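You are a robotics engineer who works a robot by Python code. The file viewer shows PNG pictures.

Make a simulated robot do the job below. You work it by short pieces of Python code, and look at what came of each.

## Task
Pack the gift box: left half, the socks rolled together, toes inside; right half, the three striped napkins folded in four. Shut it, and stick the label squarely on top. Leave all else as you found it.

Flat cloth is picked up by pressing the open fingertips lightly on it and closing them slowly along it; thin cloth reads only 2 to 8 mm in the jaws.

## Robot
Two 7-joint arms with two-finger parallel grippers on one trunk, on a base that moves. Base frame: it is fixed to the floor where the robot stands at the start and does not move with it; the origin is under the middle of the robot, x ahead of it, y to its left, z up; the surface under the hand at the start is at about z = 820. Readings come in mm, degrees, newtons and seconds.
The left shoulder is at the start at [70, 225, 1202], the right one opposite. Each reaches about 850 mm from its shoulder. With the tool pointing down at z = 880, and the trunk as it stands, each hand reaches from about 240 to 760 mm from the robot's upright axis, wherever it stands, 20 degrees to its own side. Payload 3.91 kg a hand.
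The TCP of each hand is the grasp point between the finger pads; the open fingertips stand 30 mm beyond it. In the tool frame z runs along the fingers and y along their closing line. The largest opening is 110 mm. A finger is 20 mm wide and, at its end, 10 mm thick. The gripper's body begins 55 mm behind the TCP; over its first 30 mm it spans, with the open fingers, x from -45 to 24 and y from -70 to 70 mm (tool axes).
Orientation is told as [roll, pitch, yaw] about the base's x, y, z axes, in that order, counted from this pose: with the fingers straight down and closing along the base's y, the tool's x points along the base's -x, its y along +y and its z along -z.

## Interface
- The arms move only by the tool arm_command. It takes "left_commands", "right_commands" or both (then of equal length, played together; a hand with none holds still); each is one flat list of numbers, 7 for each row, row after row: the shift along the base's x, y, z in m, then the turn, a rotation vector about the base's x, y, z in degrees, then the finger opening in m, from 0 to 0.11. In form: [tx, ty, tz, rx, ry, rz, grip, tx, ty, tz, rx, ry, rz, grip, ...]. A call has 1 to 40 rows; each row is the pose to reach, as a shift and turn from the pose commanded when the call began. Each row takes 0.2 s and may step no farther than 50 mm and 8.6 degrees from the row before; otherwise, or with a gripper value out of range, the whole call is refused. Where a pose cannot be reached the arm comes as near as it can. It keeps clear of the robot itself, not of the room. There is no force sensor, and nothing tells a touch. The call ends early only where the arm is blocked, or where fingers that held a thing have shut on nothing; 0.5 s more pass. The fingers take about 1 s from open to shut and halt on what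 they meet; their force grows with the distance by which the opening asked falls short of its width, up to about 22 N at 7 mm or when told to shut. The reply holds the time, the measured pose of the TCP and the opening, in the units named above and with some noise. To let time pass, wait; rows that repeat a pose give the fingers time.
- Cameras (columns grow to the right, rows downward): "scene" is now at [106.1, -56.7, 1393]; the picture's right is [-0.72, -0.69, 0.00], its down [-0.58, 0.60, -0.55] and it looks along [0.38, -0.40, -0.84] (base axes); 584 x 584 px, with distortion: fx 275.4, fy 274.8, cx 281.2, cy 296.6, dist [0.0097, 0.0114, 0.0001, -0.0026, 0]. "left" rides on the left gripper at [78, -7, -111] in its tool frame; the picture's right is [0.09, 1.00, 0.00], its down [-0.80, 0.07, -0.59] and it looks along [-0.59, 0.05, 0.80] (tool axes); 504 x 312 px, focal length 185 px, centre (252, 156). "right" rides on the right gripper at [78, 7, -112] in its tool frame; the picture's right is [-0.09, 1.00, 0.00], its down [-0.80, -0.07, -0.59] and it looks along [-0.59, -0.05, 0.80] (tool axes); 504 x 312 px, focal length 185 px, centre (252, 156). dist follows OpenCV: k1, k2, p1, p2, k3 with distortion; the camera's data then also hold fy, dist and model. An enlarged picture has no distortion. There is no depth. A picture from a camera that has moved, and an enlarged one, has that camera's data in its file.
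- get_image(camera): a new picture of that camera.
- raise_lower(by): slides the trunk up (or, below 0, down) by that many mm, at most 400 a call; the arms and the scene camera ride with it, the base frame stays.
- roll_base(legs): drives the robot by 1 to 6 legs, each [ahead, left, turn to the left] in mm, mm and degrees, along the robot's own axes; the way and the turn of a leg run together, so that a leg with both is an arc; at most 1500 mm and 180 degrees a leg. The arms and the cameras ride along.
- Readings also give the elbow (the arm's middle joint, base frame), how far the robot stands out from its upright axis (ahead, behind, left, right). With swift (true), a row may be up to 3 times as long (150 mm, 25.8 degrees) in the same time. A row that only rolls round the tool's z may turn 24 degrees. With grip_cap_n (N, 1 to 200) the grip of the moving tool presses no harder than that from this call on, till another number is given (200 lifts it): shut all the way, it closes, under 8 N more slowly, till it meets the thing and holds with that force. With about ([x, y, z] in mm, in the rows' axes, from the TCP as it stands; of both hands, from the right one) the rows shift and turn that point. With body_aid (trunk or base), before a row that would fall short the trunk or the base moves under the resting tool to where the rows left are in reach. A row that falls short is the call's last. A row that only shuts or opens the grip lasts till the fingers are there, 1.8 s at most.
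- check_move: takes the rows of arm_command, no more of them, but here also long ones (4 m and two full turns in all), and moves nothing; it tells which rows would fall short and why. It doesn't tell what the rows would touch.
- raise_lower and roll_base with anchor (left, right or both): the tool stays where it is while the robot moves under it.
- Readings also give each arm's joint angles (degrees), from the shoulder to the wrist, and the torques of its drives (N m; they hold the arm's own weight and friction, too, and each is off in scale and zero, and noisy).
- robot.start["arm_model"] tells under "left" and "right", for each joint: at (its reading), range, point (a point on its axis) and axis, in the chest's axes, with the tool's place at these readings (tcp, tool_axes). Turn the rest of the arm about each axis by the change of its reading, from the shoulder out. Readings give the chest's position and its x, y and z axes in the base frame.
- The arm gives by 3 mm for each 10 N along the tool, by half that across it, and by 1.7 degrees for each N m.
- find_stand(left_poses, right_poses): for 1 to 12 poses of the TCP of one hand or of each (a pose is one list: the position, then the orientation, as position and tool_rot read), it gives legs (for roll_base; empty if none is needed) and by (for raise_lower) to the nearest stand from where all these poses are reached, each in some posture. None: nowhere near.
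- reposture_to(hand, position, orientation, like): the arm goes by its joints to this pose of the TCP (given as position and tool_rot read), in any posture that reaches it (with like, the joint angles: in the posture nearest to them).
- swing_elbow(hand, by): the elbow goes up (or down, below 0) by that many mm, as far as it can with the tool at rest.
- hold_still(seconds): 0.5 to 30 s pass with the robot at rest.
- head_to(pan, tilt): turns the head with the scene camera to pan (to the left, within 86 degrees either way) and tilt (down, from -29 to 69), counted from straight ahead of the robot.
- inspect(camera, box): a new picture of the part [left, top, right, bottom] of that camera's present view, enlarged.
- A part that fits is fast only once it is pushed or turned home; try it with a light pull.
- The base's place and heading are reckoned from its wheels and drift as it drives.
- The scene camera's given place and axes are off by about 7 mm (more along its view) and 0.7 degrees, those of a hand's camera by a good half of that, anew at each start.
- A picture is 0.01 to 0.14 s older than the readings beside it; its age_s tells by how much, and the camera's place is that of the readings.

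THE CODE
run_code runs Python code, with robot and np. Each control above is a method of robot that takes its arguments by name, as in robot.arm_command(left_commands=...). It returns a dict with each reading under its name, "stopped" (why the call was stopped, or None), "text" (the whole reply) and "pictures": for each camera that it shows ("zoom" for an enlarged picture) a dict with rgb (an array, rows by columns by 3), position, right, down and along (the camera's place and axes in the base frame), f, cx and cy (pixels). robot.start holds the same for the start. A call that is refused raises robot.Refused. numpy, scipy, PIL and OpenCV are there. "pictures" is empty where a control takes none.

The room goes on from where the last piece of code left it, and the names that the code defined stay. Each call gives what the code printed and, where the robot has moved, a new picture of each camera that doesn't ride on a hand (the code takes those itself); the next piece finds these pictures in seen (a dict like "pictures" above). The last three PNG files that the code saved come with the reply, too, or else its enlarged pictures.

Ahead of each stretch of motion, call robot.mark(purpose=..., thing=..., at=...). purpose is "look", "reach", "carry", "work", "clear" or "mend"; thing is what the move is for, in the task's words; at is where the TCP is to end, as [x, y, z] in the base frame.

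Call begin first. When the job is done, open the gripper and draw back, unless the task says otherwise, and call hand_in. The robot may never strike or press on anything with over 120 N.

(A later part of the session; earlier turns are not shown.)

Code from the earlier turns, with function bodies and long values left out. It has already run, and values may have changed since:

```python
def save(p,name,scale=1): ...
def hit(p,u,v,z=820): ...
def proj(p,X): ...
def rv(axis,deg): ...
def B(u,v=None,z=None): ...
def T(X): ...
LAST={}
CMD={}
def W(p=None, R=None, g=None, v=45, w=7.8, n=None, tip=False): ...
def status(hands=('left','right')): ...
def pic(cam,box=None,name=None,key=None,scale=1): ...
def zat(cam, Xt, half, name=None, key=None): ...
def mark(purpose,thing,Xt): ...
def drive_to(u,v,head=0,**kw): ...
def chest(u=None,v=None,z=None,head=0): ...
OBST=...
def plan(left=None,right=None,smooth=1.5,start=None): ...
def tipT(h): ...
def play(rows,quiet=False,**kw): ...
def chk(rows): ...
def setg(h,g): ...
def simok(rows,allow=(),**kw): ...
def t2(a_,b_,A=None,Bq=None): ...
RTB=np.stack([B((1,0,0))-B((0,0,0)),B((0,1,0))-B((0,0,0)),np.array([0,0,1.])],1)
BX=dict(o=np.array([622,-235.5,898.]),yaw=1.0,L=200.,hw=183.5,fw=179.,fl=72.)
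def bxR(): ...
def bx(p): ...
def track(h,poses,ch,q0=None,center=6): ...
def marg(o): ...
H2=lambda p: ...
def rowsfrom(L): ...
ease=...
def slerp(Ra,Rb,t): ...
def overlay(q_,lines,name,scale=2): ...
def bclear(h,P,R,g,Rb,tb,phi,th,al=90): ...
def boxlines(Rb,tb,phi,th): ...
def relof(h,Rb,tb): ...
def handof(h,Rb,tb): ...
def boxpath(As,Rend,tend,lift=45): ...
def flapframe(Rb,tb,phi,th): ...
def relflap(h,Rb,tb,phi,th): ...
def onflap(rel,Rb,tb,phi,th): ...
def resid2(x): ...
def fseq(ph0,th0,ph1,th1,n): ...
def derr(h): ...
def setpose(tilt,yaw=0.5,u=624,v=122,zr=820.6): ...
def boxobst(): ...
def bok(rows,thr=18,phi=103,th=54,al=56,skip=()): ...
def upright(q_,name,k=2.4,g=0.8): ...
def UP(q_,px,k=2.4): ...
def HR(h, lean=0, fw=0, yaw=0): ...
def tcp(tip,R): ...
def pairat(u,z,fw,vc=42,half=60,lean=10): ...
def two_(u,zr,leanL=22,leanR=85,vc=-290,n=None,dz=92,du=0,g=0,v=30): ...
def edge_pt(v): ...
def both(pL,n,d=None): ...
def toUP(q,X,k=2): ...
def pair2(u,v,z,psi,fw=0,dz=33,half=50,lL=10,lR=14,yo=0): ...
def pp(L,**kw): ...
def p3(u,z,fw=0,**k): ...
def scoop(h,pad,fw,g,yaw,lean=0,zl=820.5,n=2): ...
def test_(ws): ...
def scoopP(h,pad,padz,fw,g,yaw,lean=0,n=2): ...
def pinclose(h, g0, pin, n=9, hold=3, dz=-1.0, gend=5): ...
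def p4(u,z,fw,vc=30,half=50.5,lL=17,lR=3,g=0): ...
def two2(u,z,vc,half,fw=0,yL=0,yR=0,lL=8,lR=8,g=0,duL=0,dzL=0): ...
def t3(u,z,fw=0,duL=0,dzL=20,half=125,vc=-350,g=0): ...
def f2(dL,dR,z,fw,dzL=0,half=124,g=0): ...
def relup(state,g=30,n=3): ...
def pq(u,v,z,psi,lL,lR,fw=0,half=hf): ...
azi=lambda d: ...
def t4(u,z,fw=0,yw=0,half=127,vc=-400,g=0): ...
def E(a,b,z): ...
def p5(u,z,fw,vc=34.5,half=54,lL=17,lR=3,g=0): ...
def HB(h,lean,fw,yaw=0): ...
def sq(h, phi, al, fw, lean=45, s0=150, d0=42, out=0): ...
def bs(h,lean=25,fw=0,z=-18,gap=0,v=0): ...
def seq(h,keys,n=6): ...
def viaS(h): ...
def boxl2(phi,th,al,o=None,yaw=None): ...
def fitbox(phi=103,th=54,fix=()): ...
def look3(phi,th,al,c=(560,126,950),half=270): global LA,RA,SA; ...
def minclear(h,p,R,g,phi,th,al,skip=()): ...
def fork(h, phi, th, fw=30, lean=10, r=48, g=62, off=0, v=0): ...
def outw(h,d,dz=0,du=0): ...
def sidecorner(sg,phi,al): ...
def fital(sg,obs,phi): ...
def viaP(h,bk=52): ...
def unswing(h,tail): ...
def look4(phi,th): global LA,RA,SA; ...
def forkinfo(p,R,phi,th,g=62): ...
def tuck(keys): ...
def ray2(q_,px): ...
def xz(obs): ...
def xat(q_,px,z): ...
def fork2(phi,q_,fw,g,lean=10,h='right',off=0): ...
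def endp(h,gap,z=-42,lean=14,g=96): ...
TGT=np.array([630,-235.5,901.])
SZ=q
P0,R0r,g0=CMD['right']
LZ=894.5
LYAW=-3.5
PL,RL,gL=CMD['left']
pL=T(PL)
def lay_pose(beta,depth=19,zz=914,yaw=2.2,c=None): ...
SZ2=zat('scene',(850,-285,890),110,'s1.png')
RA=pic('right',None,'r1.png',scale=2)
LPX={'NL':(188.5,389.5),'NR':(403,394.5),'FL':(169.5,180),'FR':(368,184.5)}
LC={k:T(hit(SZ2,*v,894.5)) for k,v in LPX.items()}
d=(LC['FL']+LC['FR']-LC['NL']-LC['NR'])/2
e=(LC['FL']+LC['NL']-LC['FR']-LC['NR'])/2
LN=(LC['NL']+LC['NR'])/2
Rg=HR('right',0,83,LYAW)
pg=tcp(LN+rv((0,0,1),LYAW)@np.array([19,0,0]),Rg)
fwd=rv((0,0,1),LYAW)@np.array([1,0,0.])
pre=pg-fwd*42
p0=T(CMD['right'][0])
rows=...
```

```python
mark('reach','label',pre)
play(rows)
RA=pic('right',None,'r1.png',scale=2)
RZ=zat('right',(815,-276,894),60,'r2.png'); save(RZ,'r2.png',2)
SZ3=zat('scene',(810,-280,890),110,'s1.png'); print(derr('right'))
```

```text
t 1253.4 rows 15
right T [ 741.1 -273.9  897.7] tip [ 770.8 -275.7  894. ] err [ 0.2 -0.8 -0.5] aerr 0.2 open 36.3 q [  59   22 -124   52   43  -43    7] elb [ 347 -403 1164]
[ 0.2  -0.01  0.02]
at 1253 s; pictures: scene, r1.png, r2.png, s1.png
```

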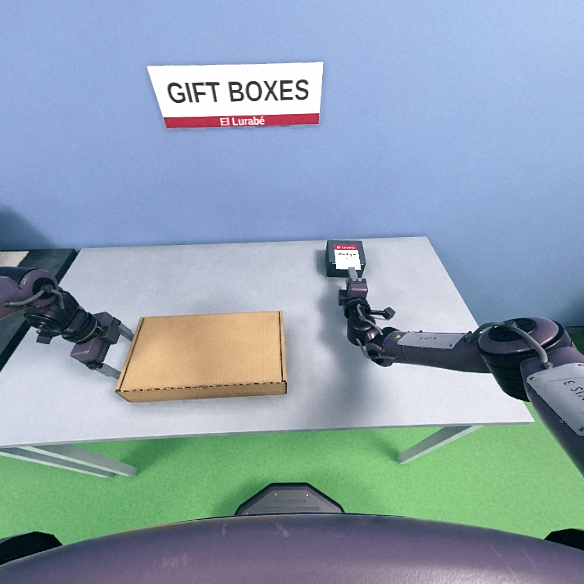

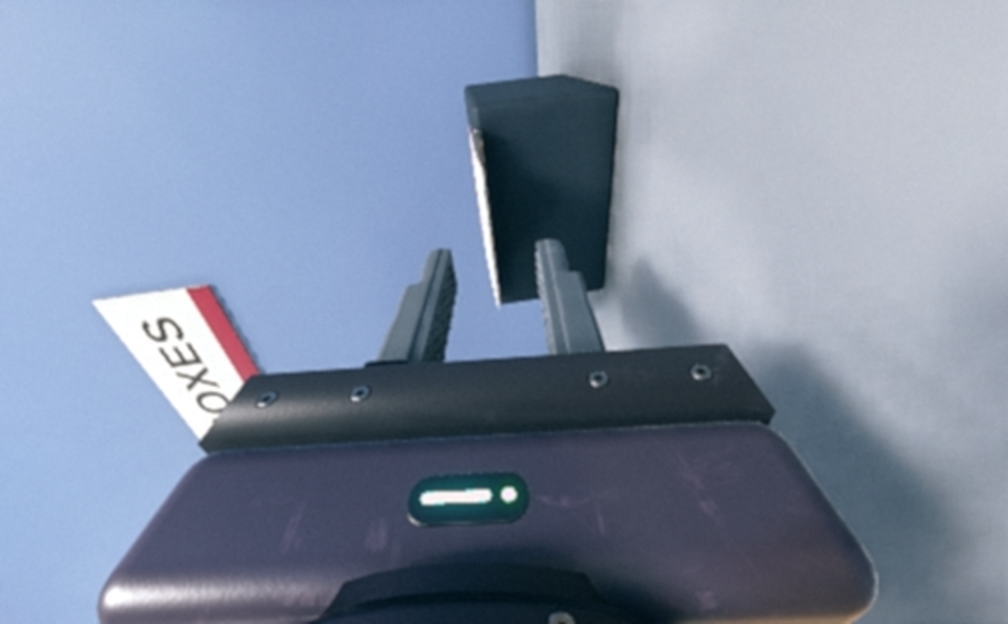

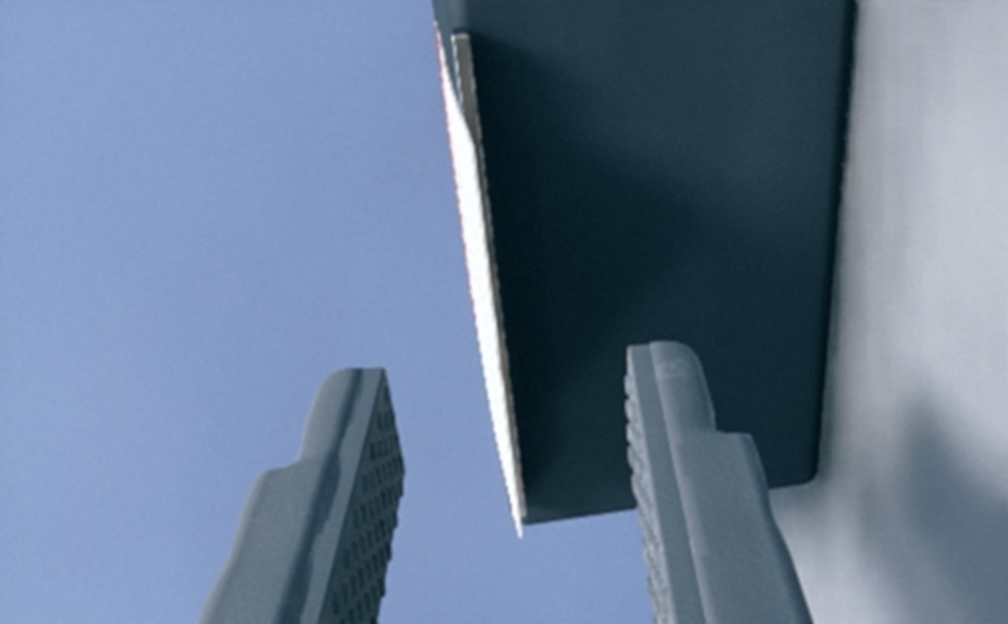

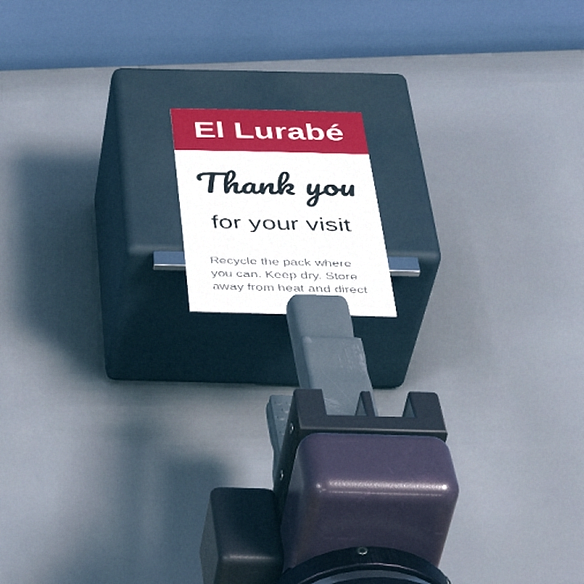

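```python
print('NL',t2((189.5,311.5),H2((520,538)),SZ3,RZ))
print('NR',t2((397.5,317),H2((476,143)),SZ3,RZ))
print('FR',t2((361,112),H2((435,22)),SZ3,RZ))
print('barR',t2((420,269.5),H2((452,35)),SZ3,RZ))
# scene-camera offset against the upper fingertip
P,R,g=CMD['right']; Pm=np.array(LAST['right_position']) if 'right_position' in LAST else P
for sg in (1,-1):
    X=Pm+R@np.array([0,sg*(18+5),30]); print(sg,T(X).round(1),proj(SZ3,X), np.array(proj(RZ,Pm+R@np.array([10,sg*18,30])))*2)
```

```text
NL (array([ 794. , -237.8,  896.9]), [0.4, 0.4])
NR (array([ 789. , -313.5,  896.4]), [0.6, 0.6])
FR (array([ 902.8, -319.7,  898.4]), [1.1, 1.1])
barR (array([ 813.1, -326.2,  897.3]), [0.8, 0.8])
1 [ 768.  -275.5  871.2] [[290.93 407.2 ]] [[639.87 343.81]]
-1 [ 773.6 -275.9  916.9] [[311.38 309.35]] [[403.75 364.08]]
at 1253 s; pictures: none, as the robot has not moved
```

```python
LN=np.array([791.5,-275.7,894.2])
tipg=LN+fwd*18.5+[0,0.6,2.5]
pg=tcp(tipg,Rg)
rows=plan(right=[W(pg,Rg,22,n=3)],smooth=1.0)
mark('reach','label',pg)
rows['right']+= [(B(pg),Rg,0)]
print(chk(rows))
play(rows,grip_cap_n=15)
setg('right',0)
RZ=zat('right',(815,-276,894),60,'r2.png'); save(RZ,'r2.png',2)
SZ3=zat('scene',(810,-280,890),110,'s1.png'); print(derr('right'))
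```

```text
True
t 1255.5 rows 5
right T [ 781.1 -275.6  901. ] tip [ 810.8 -277.4  897.3] err [ 0.9 -1.2  0.6] aerr 0.2 open 0.3 q [  58   17 -120   40   36  -36   12] elb [ 351 -376 1156]
[-0.19  0.11  0.02]
at 1255 s; pictures: scene, r2.png, s1.png
```

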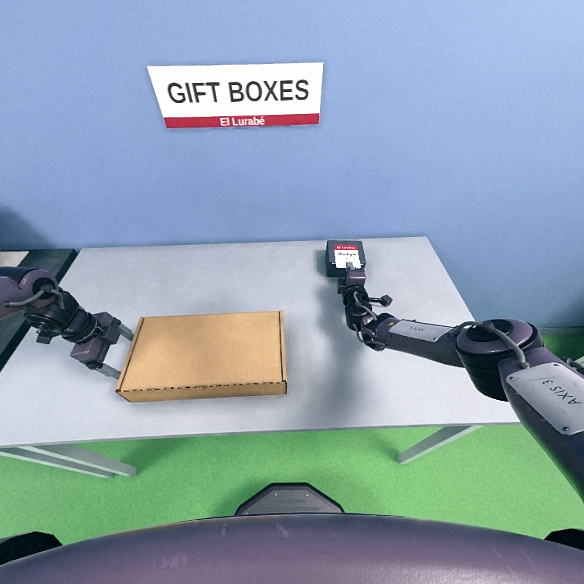

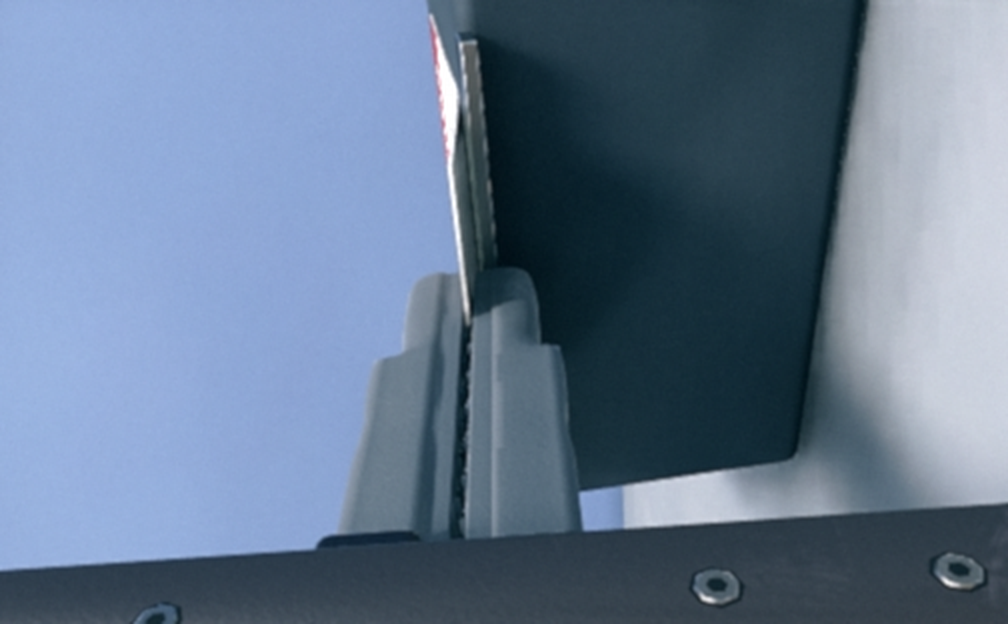

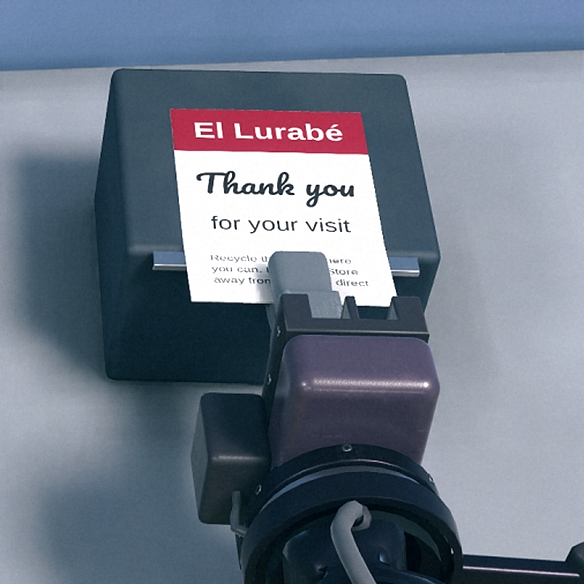

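```python
rows=plan(right=[W(pg+fwd*1+[0,0,28],Rg,n=4)],smooth=1.0)
mark('work','label',pg+[0,0,28])
play(rows,grip_cap_n=22)
RZ=zat('right',(835,-276,904),70,'r2.png'); save(RZ,'r2.png',2)
SZ3=zat('scene',(810,-280,890),110,'s1.png'); print(derr('right'))
```

```text
t 1256.8 rows 5
right T [ 782.2 -274.9  927.9] tip [ 811.9 -276.7  924.1] err [ 0.9 -0.4 -0.5] aerr 0.4 open 0.3 q [  61   22 -119   49   36  -39    8] elb [ 356 -399 1176]
[-0.18  0.31  0.02]
at 1257 s; pictures: scene, r2.png, s1.png
```

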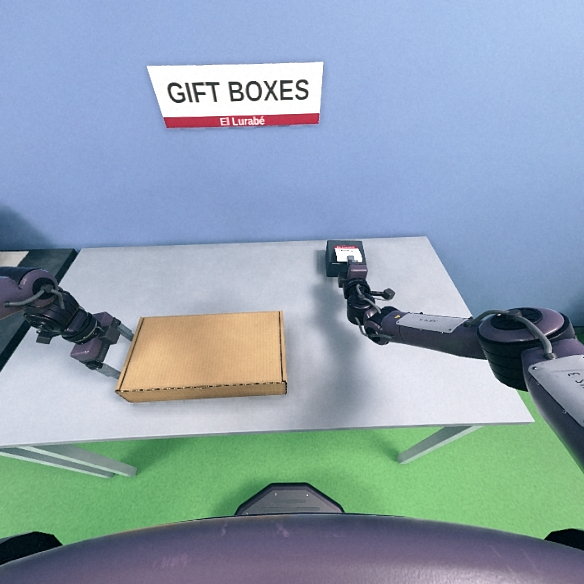

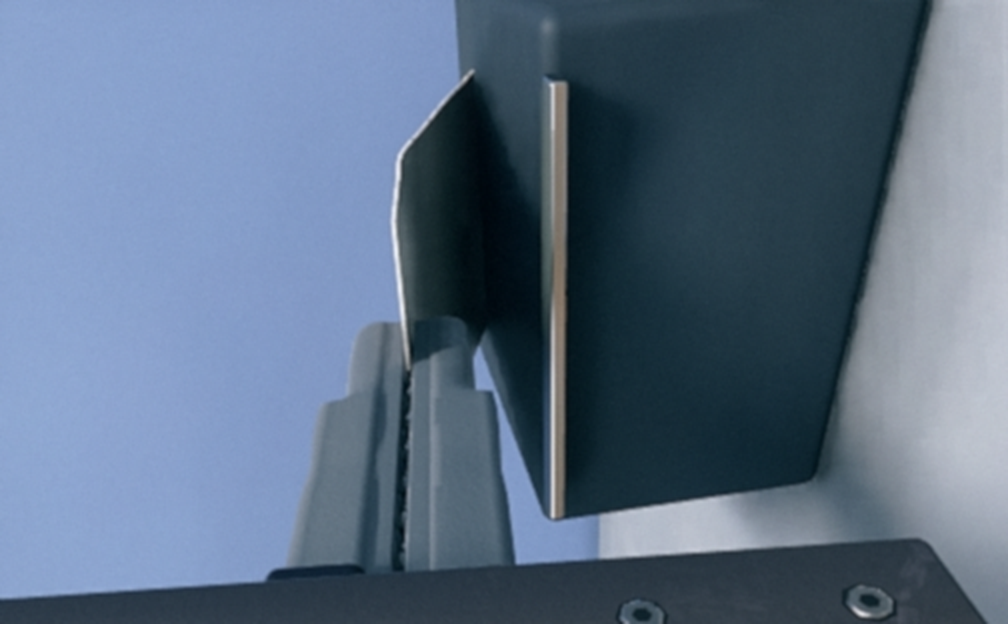

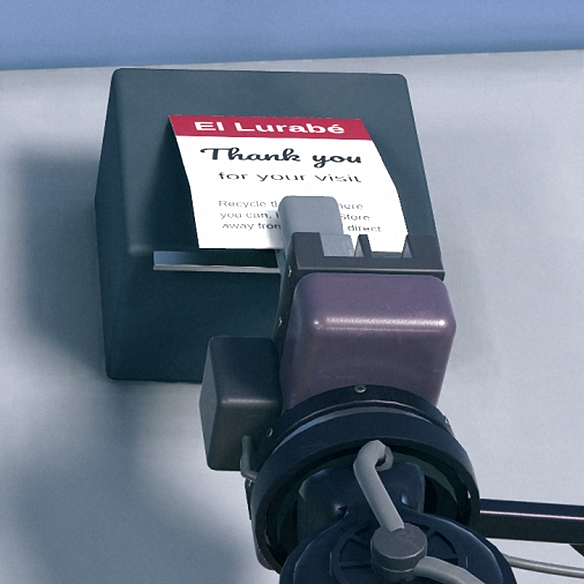

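```python
SA=zat('scene',(520,110,880),260); overlay(SA,boxl2(0,90,(90,90)),'s2.png')
LA=pic('left'); overlay(LA,boxl2(0,90,(90,90)),'l1.png')
SB2=zat('scene',(620,-330,820),430); save(SB2,'s3.png',2)
```

```text
at 1257 s; pictures: s2.png, l1.png, s3.png
```

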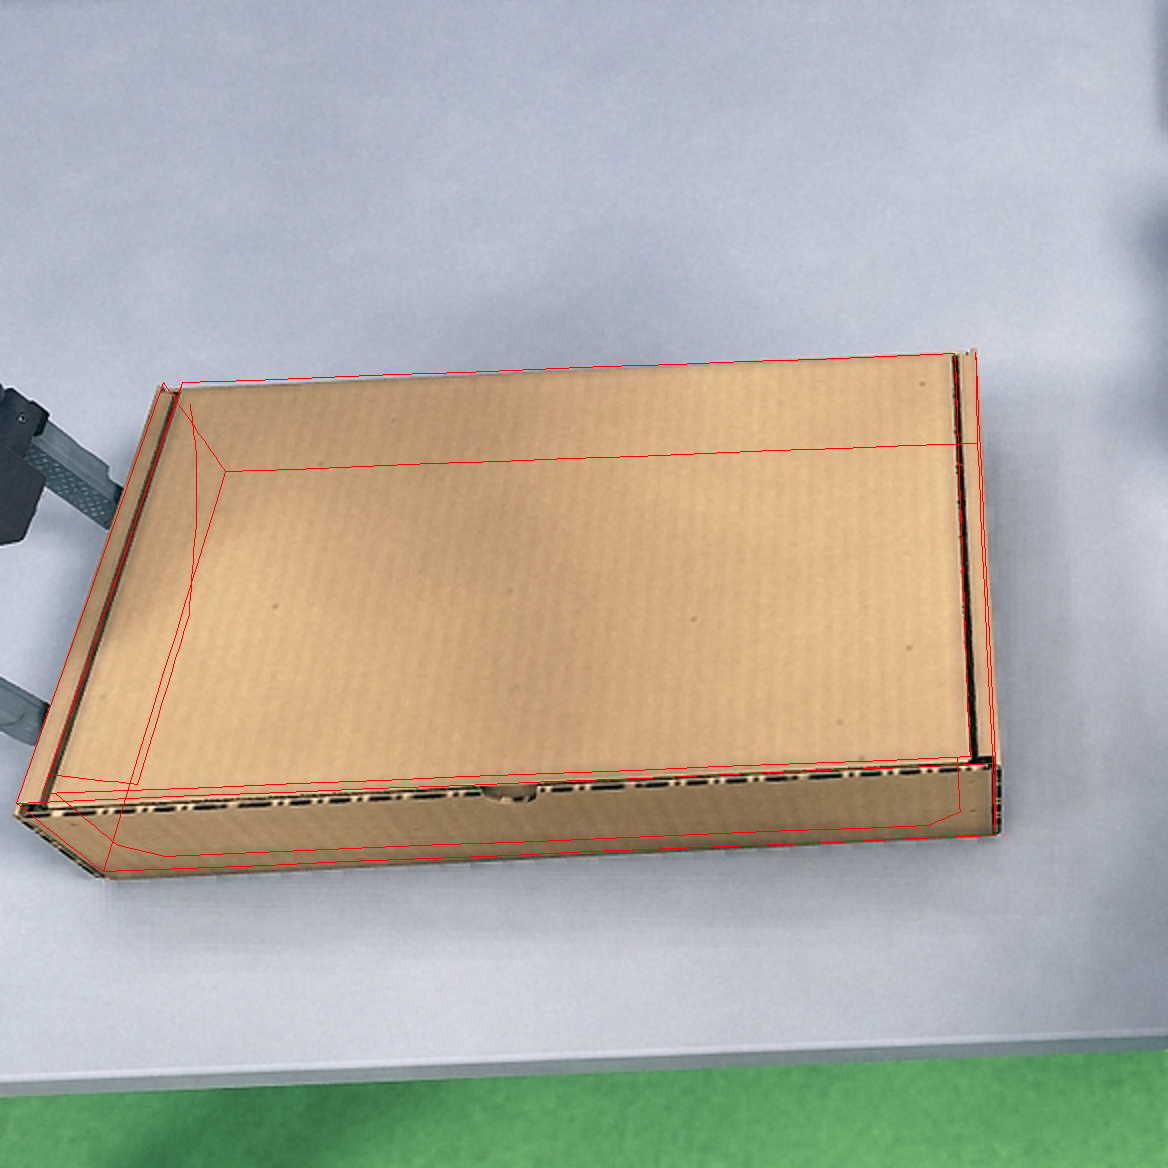

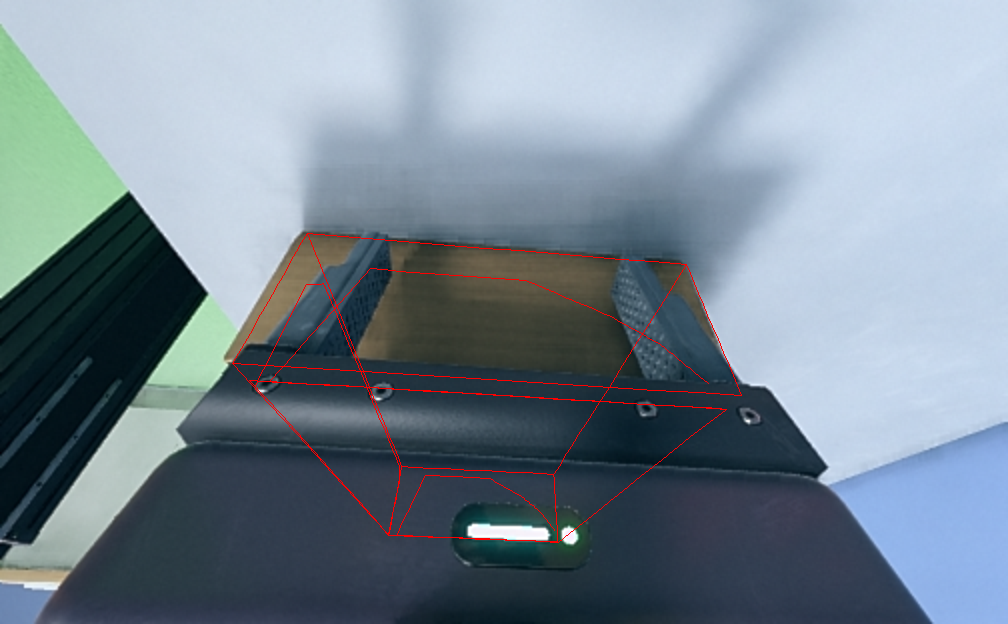

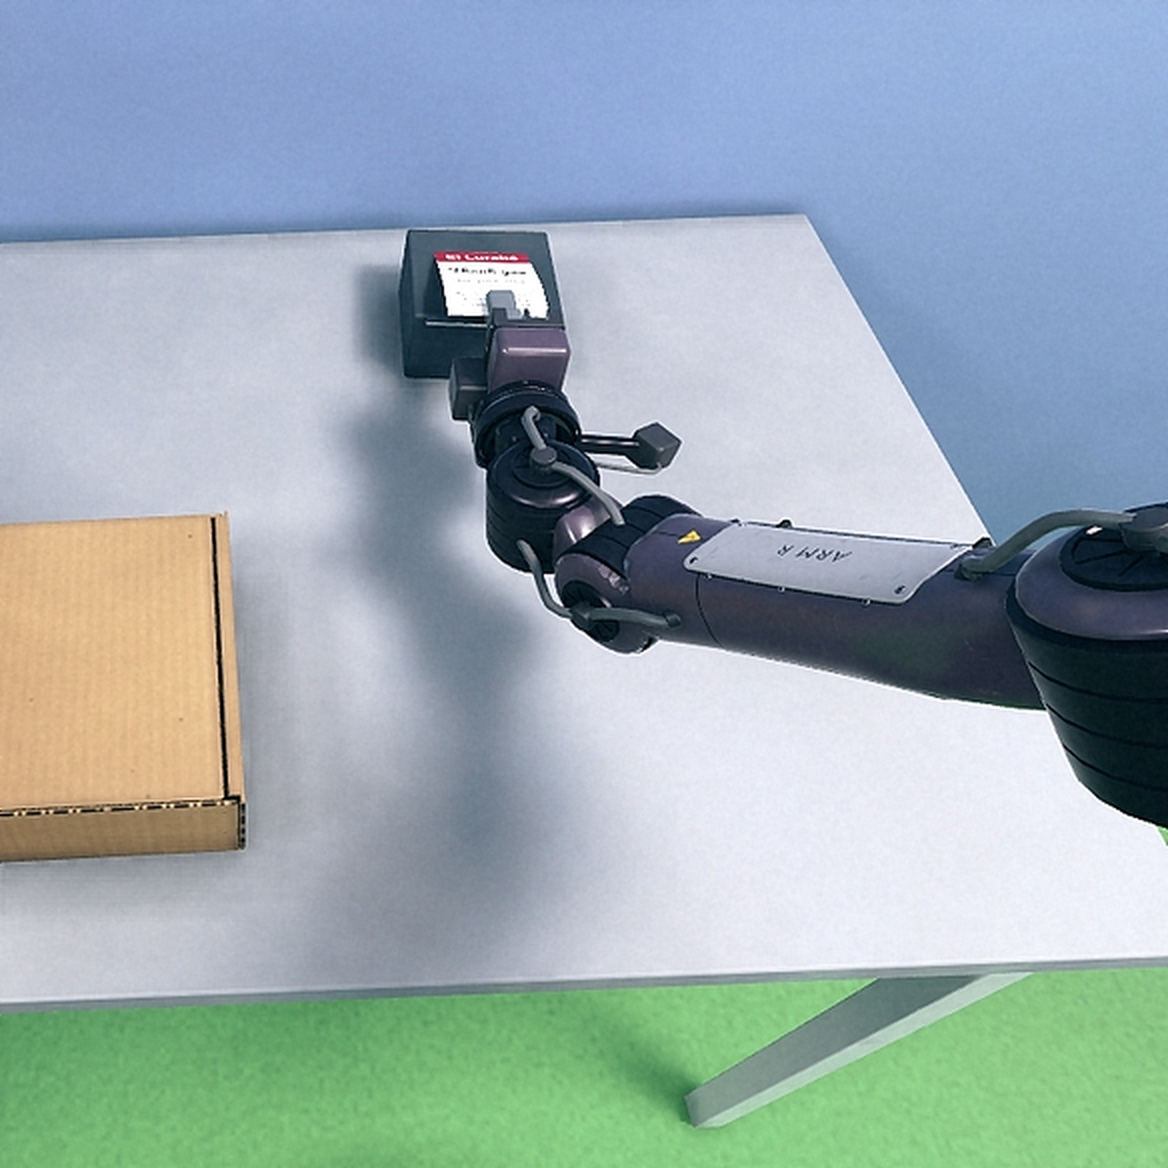

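```python
for nm,px in (('edge L',(0,1003)),('edge R',(1168,957)),('far right corner',(806,214)),('right edge',(1168,850))):
    print(nm,T(hit(SB2,*H2(px),820)).round(1))
print('edge',T(hit(SA,*H2((0,1081)),820)).round(1),T(hit(SA,*H2((1168,1029)),820)).round(1))
C4={k:T(hit(SA,*H2(px),901)) for k,px in (('bl',(180,390)),('br',(953,353)),('fl',(51,803)),('fr',(971,760)))}
print({k:v.round(1).tolist() for k,v in C4.items()})
e=(C4['bl']+C4['fl']-C4['br']-C4['fr'])/2; print('yaw',np.degrees(np.arctan2(-e[0],e[1])),'centre',sum(C4.values())/4)
print(LAST['chest position'])
```

```text
edge L [341.7  68.7 820. ]
edge R [ 359.2 -611.2  820. ]
far right corner [1043.8 -634.3  820. ]
right edge [ 421.3 -645.2  820. ]
edge [334.9 327.6 820. ] [ 349.2 -140.1  820. ]
{'bl': [614.5, 309.3, 901.0], 'br': [629.6, -55.5, 901.0], 'fl': [416.4, 299.1, 901.0], 'fr': [429.1, -62.4, 901.0]}
yaw 2.1902315575996267 centre [522.38 122.61 901.  ]
[22.0, -87.9, 1320.7]
at 1257 s; pictures: none, as the robot has not moved
```

```python
BX['o']=np.array([622.3,126.8,901.]); BX['yaw']=2.1
pa,Ra=endp('left',3)
o_now=BX['o'].copy()
BX['o']=np.array([630.,-233.,901.]); BX['yaw']=2.4
pb,Rb_=endp('left',0.5)
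n=19; ts=ease(n)
pL=T(CMD['left'][0])
Lr=[((pL+pa)/2,slerp(CMD['left'][1],Ra,.5),96),(pa,Ra,96)]+[(pa+(pb-pa)*t,slerp(Ra,Rb_,t),96) for t in ts]
Rh=HR('right',0,83,2.4); hov=tcp(bx((-100-58+19,0,84)),Rh)
p0=T(CMD['right'][0])
rr=plan(right=[W(p0+[-4,0,40],n=3),W(p0+[-50,4,62],n=2.5),W(hov,Rh,n=11)],smooth=2.0)['right']
rows=rowsfrom({'left':Lr}); rows['right']=rr+[rr[-1]]*(len(Lr)-len(rr))
print(len(Lr),len(rr),np.abs(np.diff([r[0][1] for r in Lr])).round())
for k in ('wallL','wallR','wallF','wallB'): OBST.pop(k,None)
simok(rows)
# right hand against the moving box
for i,(P,R,g) in enumerate(rows['right']):
    t=0 if i<2 else ts[i-2]; o=o_now+(BX['o']-o_now)*t
    c=bclear('right',P,R,g,bxR(),o,0,90,90); k=min(c,key=c.get); print(i,k,round(c[k]),T(P+30*R[:,2]).round(),end=' | ')
c=bclear('left',*rows['left'][-1],bxR(),BX['o'],0,90,90); print('\n',{k:round(v,1) for k,v in c.items() if v<30})
```

```text
21 19 [ 6. 11. 13. 16. 18. 20. 21. 23. 24. 24. 25. 24. 24. 23. 21. 20. 18. 16.
 13. 11.]
left rows 21 ikerr 0.0 qmin [ 68  27 -95  72 -63  -8  10] qmax [ 70  64 -93  89 -61  12  55] 
   near {}
right rows 21 ikerr 0.0 qmin [   0   22 -115   49   37  -42  -69] qmax [ 60  49 -71 119  75 -14   6] 
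   near {('finger', 'disp'): (24, 0)}
0 ('body', 'table') 49 [ 811. -276.  928.] | 1 ('body', 'table') 58 [ 810. -276.  937.] | 2 ('body', 'table') 71 [ 808. -276.  950.] | 3 ('body', 'table') 83 [ 803. -276.  962.] | 4 ('body', 'table') 93 [ 791. -275.  972.] | 5 ('body', 'wB') 100 [ 773. -273.  980.] | 6 ('body', 'wB') 81 [ 752. -271.  985.] | 7 ('body', 'wB') 61 [ 729. -268.  987.] | 8 ('body', 'wR') 40 [ 705. -265.  986.] | 9 ('body', 'wR') 28 [ 682. -262.  986.] | 10 ('body', 'lid') 24 [ 658. -259.  986.] | 11 ('body', 'lid') 24 [ 634. -257.  986.] | 12 ('body', 'lid') 24 [ 610. -254.  986.] | 13 ('body', 'lid') 24 [ 586. -251.  986.] | 14 ('body', 'lid') 24 [ 562. -248.  985.] | 15 ('body', 'lid') 24 [ 538. -245.  985.] | 16 ('body', 'lid') 26 [ 515. -242.  985.] | 17 ('body', 'lid') 35 [ 498. -240.  985.] | 18 ('body', 'lid') 40 [ 491. -239.  985.] | 19 ('body', 'lid') 40 [ 491. -239.  985.] | 20 ('body', 'front') 40 [ 491. -239.  985.] | 
 {('finger', 'lid'): np.float64(18.9), ('finger', 'sideL'): np.float64(9.0), ('finger', 'wL'): np.float64(-0.5)}
at 1257 s; pictures: scene
```

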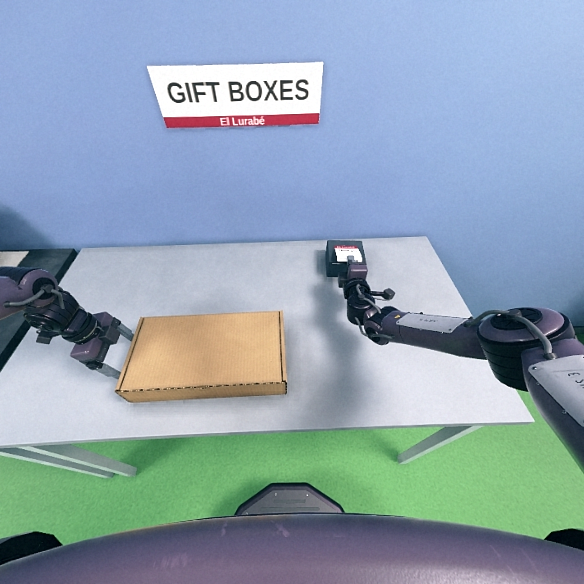

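```python
p1=p0+[-30,3,62]
rows=plan(right=[W(p0+[-4,0,40],n=2.5),W(p1,n=2)],left=[W((pL+pa)/2,Ra,n=2.5),W(pa,Ra,n=2)],smooth=1.5)
mark('carry','label',p1)
play(rows)
RA=pic('right',None,'r1.png',scale=2)
SZ3=zat('scene',(790,-280,960),130,'s1.png')
```

```text
t 1258.9 rows 6
left T [514.8 335.2 885.6] tip [515.1 327.8 856.5] err [ 0.2 -0.8 -0.1] aerr 0.3 open 96.1 q [ 69  65 -94  74 -62  12  11] elb [ 245  407 1266]
right T [ 751.8 -272.1  990.3] tip [ 781.5 -273.9  986.5] err [ 0.5 -0.6 -0.1] aerr 0.3 open 0.3 q [  70   32 -121   73   39  -47    0] elb [ 354 -451 1223]
at 1259 s; pictures: scene, r1.png, s1.png
```

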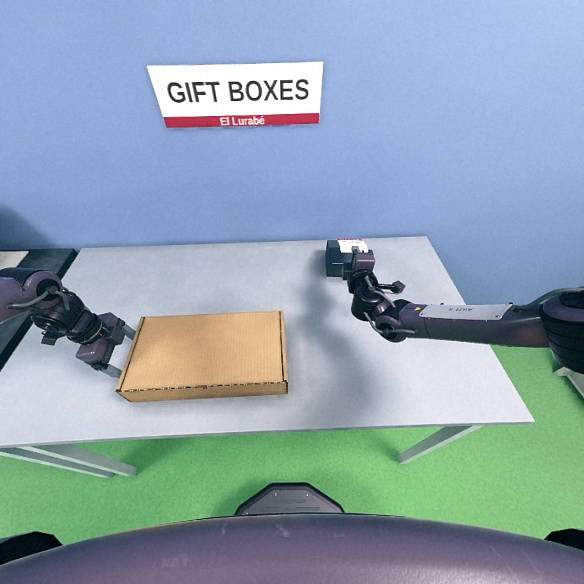

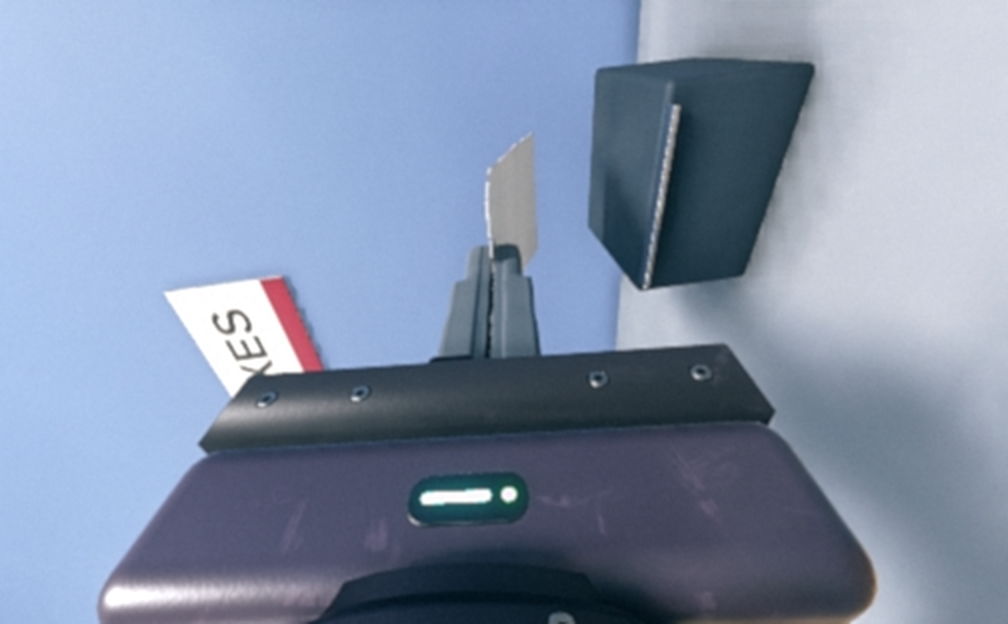

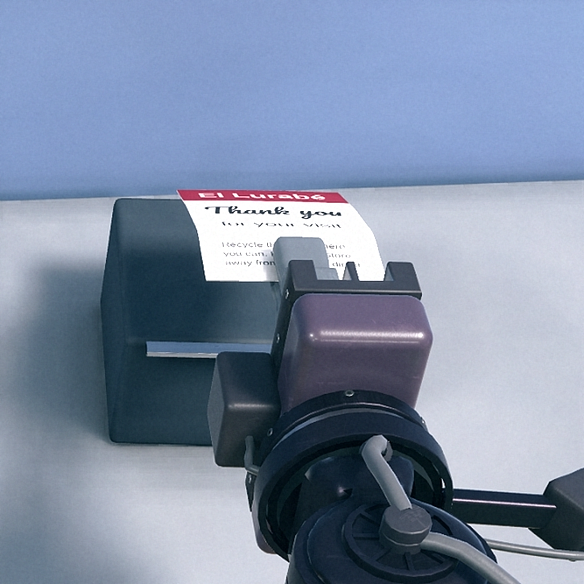

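```python
X,e=t2((364,191),H2((531,132)),SZ3,RA); print('FR',X,e, X-tipT('right'))
assert X[2]>935
Lr=[(pa+(pb-pa)*t,slerp(Ra,Rb_,t),96) for t in ts]
rr=plan(right=[W(hov,Rh,n=13)],smooth=3.0)['right']
rows=rowsfrom({'left':Lr}); rows['right']=rr+[rr[-1]]*(len(Lr)-len(rr))
simok(rows)
mark('carry','gift box (back to its first place) and label',pb)
play(rows)
SA=zat('scene',(530,-233,890),260); overlay(SA,boxl2(0,90,(90,90)),'s2.png')
LA=pic('left'); overlay(LA,boxl2(0,90,(90,90)),'l1.png')
RA=pic('right'); overlay(RA,boxl2(0,90,(90,90)),'r1.png')
```

```text
FR [ 853.6 -320.6  961.1] [4.9, 4.9] [ 72.64 -47.31 -25.6 ]
left rows 19 ikerr 0.0 qmin [ 68  27 -95  74 -63  -8  13] qmax [ 70  64 -93  89 -61  11  55] 
   near {}
right rows 19 ikerr 0.0 qmin [  -3   33 -117   73   40  -45  -70] qmax [ 68  49 -68 119  75 -13  -3] 
   near {}
t 1263.8 rows 19
left T [521.5 -27.  885.9] tip [521.8 -34.3 856.8] err [ 0.2 -0.1  0.2] aerr 0.2 open 96.1 q [ 66  28 -90  83 -64 -11  52] elb [ 361  268 1211]
right T [ 462.3 -240.7  988.9] tip [ 492.  -239.6  985.3] err [ 0.9 -0.6  0.2] aerr 0.3 open 0.0 q [ 22  49 -98 117  84 -22 -66] elb [ 188 -517 1123]
at 1264 s; pictures: scene, s2.png, l1.png, r1.png
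```

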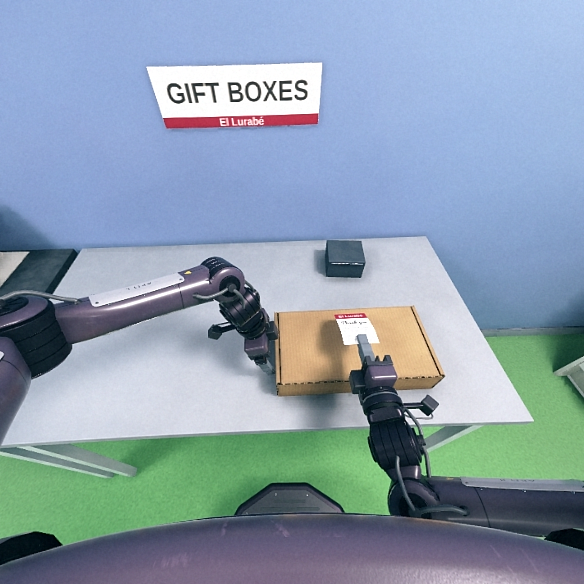

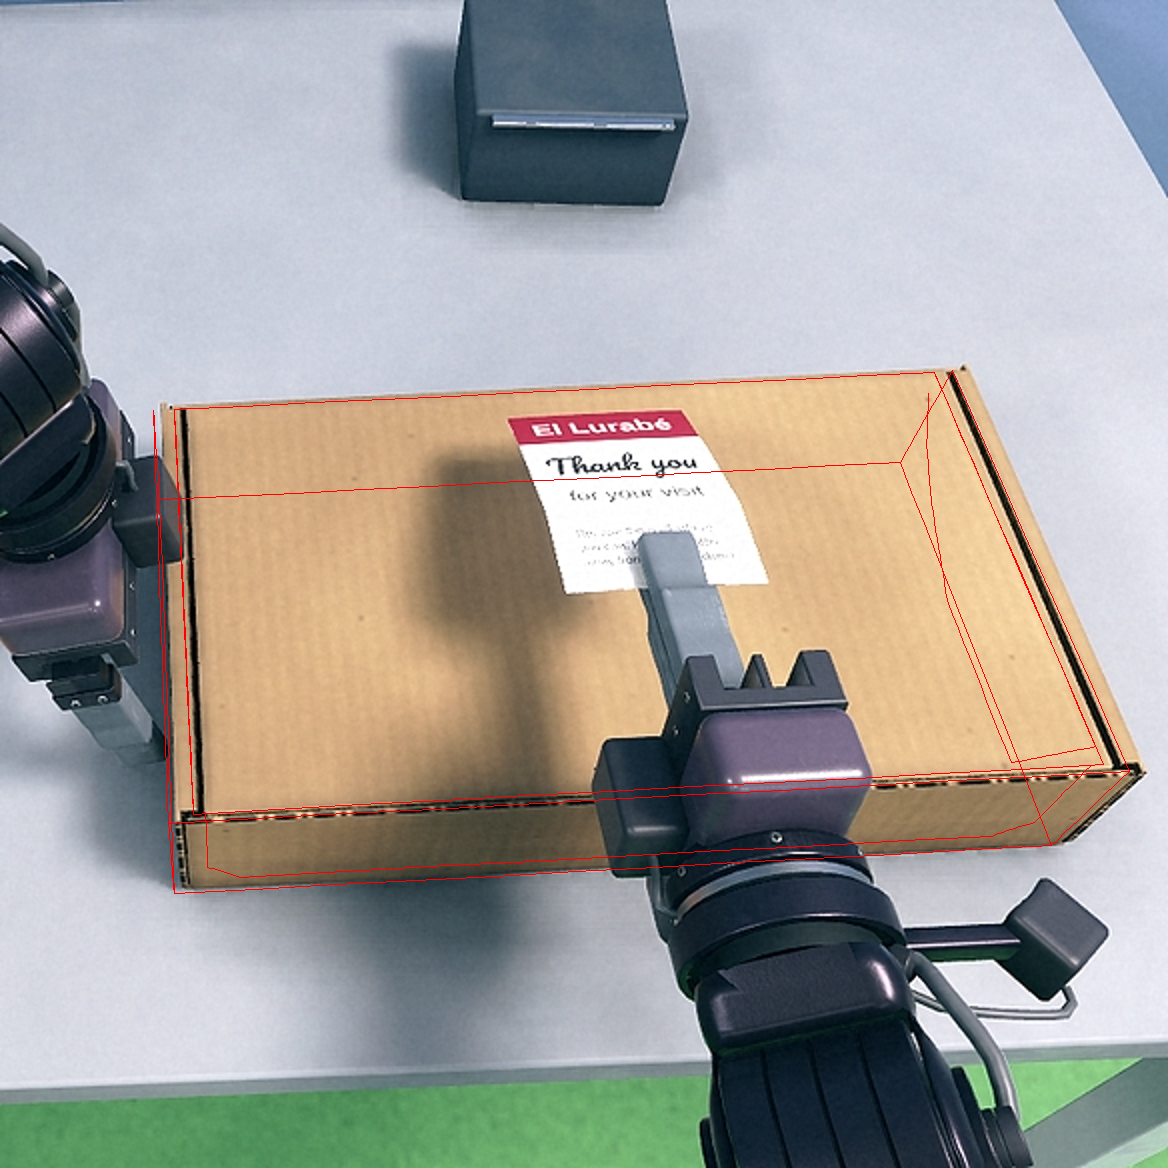

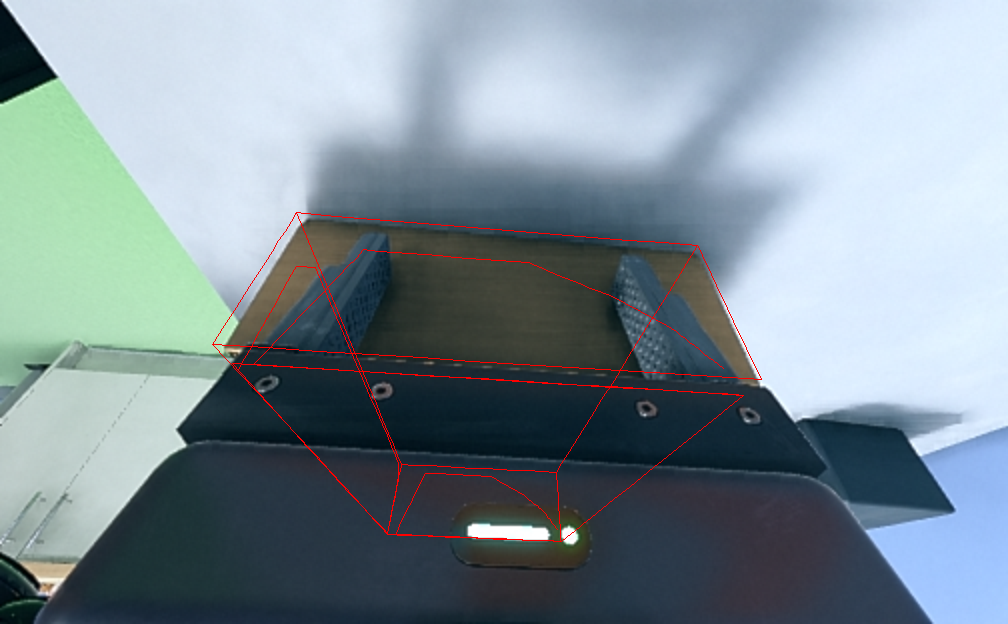

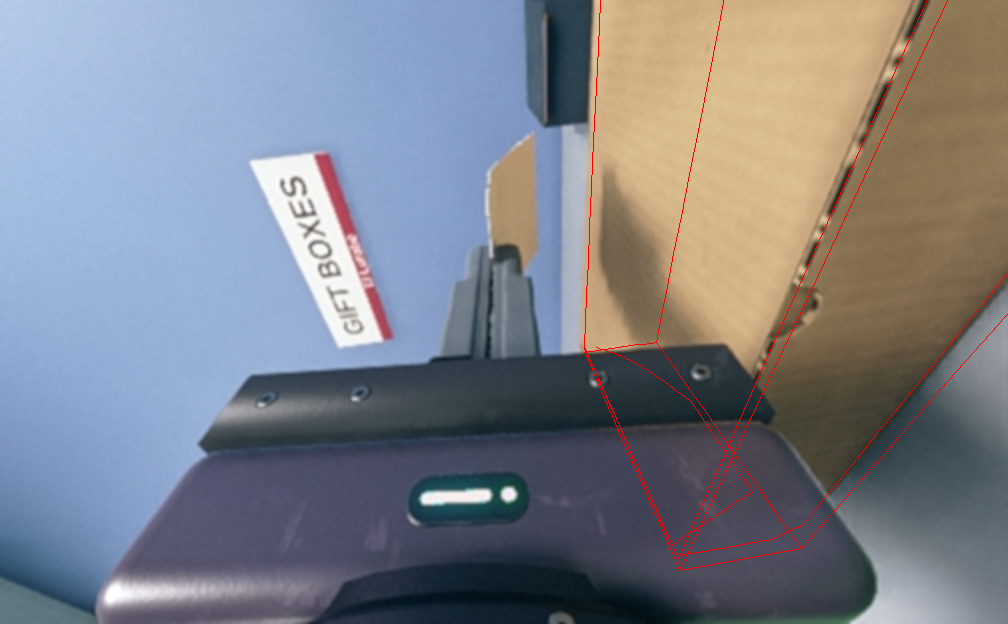

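```python
SL=zat('scene',(530,-238,970),75); save(SL,'s1.png',2)
RZ=zat('right',(540,-238,975),75); save(RZ,'r2.png',2)
C4={k:T(hit(SA,*H2(px),901)) for k,px in (('bl',(186,407)),('br',(947,371)),('fl',(204,813)),('fr',(1112,765)))}
print({k:v.round(1).tolist() for k,v in C4.items()})
e=(C4['bl']+C4['fl']-C4['br']-C4['fr'])/2; d=(C4['bl']+C4['br']-C4['fl']-C4['fr'])/2
print('yaw',np.degrees(np.arctan2(-e[0],e[1])),np.degrees(np.arctan2(d[1],d[0])),'centre',sum(C4.values())/4)
P,R,g=CMD['right']; Pm=np.array(LAST['right_position'])
for sx in (10,-10):
    X=Pm+R@np.array([sx,-10,30]); print(T(X).round(1),(np.array(proj(SL,X))+.5)*2, (np.array(proj(RZ,X))+.5)*2)
```

```text
{'bl': [623.6, -55.9, 901.0], 'br': [638.0, -422.3, 901.0], 'fl': [423.9, -63.0, 901.0], 'fr': [438.7, -427.6, 901.0]}
yaw 2.289273081367167 1.7655875929226772 centre [ 531.03 -242.19  901.  ]
[ 493.7 -249.4  995.2] [[771.44 722.35]] [[426.93 374.34]]
[ 492.8 -229.4  995.2] [[607.93 730.71]] [[440.35 464.21]]
at 1264 s; pictures: s1.png, r2.png
```

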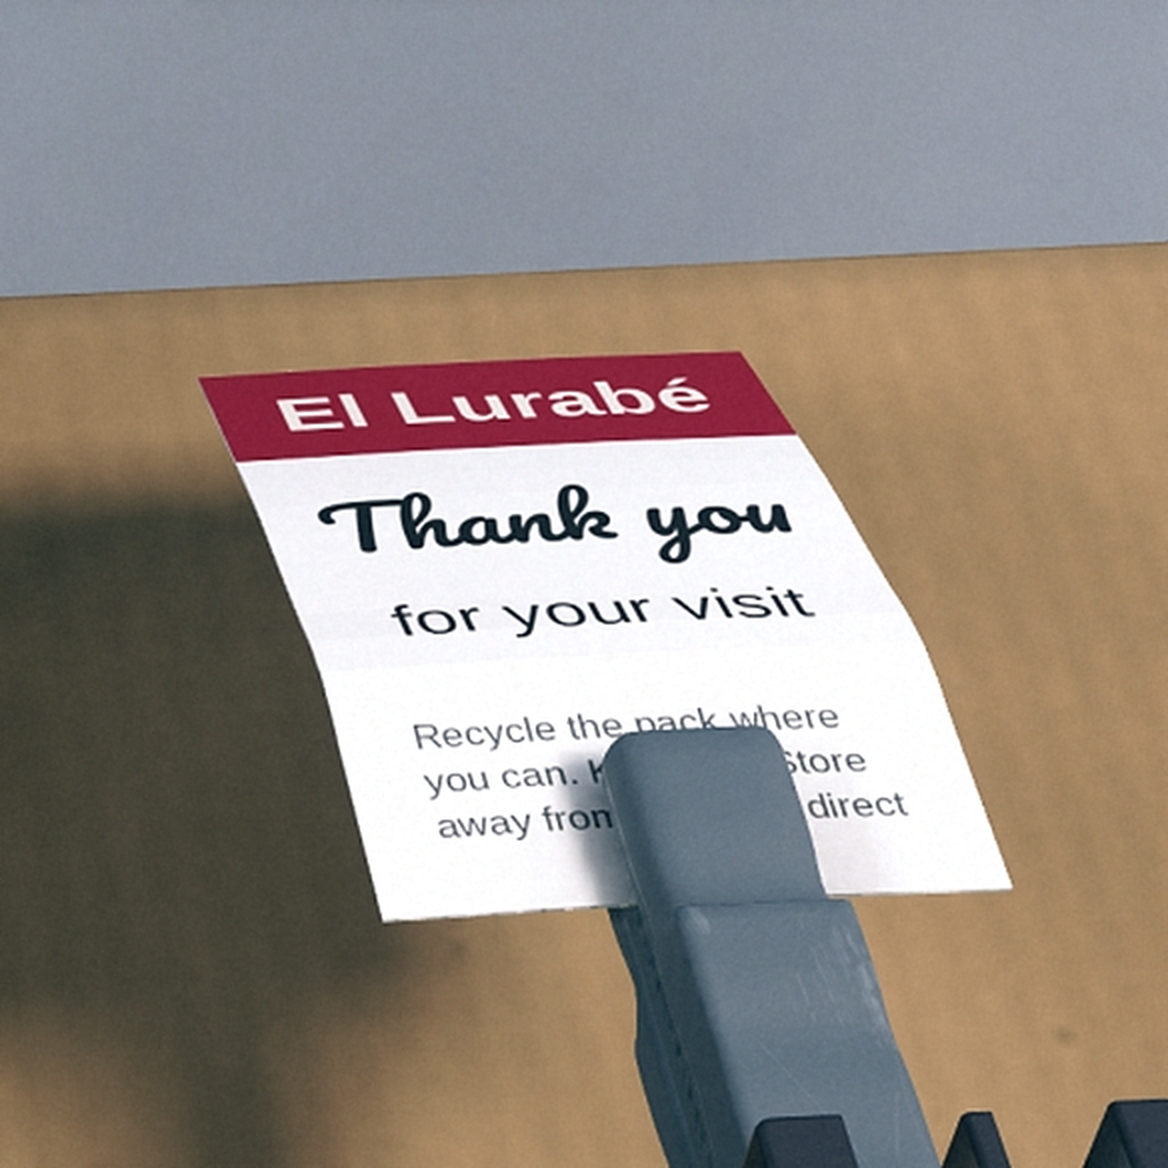

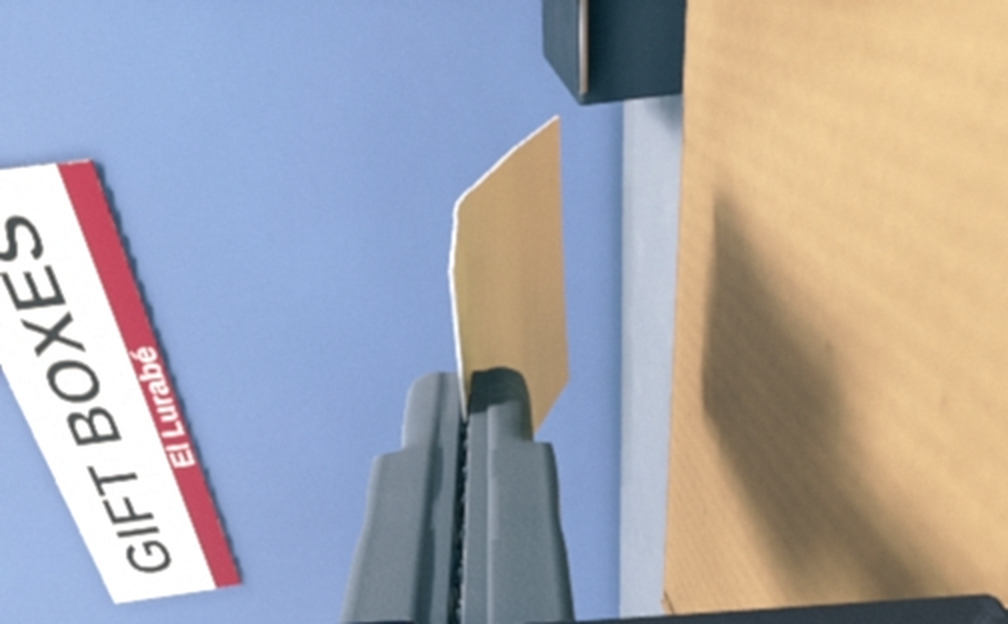

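```python
FRx,e1=t2(H2((741,351)),H2((557,116)),SL,RZ); FLx,e2=t2(H2((198,378)),H2((568,381)),SL,RZ)
tip=T(np.array(LAST['right_position'])+30*CMD['right'][1][:,2])
print('FR',FRx,e1,'FL',FLx,e2,'tip',tip.round(1))
NLx=T(hit(SL,*H2((383,921)),987.5)); NRx=T(hit(SL,*H2((1013,888)),987.5)); print(NLx.round(1),NRx.round(1),np.linalg.norm(NLx-NRx))
for z in (955,958,961):
    a=T(hit(SL,*H2((198,378)),z)); b=T(hit(SL,*H2((741,351)),z)); print(z,a.round(1),b.round(1),np.linalg.norm(a-b).round(1),np.degrees(np.arctan2(-(a-b)[0],(a-b)[1])).round(2))
print('near yaw',np.degrees(np.arctan2(-(NLx-NRx)[0],(NLx-NRx)[1])))
a=T(hit(SL,*H2((0,298)),901)); b=T(hit(SL,*H2((1168,241)),901)); print('hinge edge',a.round(1),b.round(1),np.degrees(np.arctan2(-(a-b)[0],(a-b)[1])))
print(derr('right'))
```

```text
FR [ 579.1 -271.6  953.7] [0.1, 0.1] FL [ 576.7 -196.4  953.2] [0.4, 0.4] tip [ 492.  -239.4  985.2]
[ 471.4 -200.1  987.5] [ 474.6 -276.3  987.5] 76.18181446047738
955 [ 575.  -195.6  955. ] [ 578.2 -271.2  955. ] 75.7 2.4
958 [ 572.9 -195.   958. ] [ 576.1 -270.2  958. ] 75.3 2.4
961 [ 570.7 -194.3  961. ] [ 573.9 -269.1  961. ] 74.9 2.4
near yaw 2.4380788948176937
hinge edge [ 629.4 -179.3  901. ] [ 636.9 -360.4  901. ] 2.361407462312383
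[-0.1  -0.1  -0.28]
at 1264 s; pictures: none, as the robot has not moved
```

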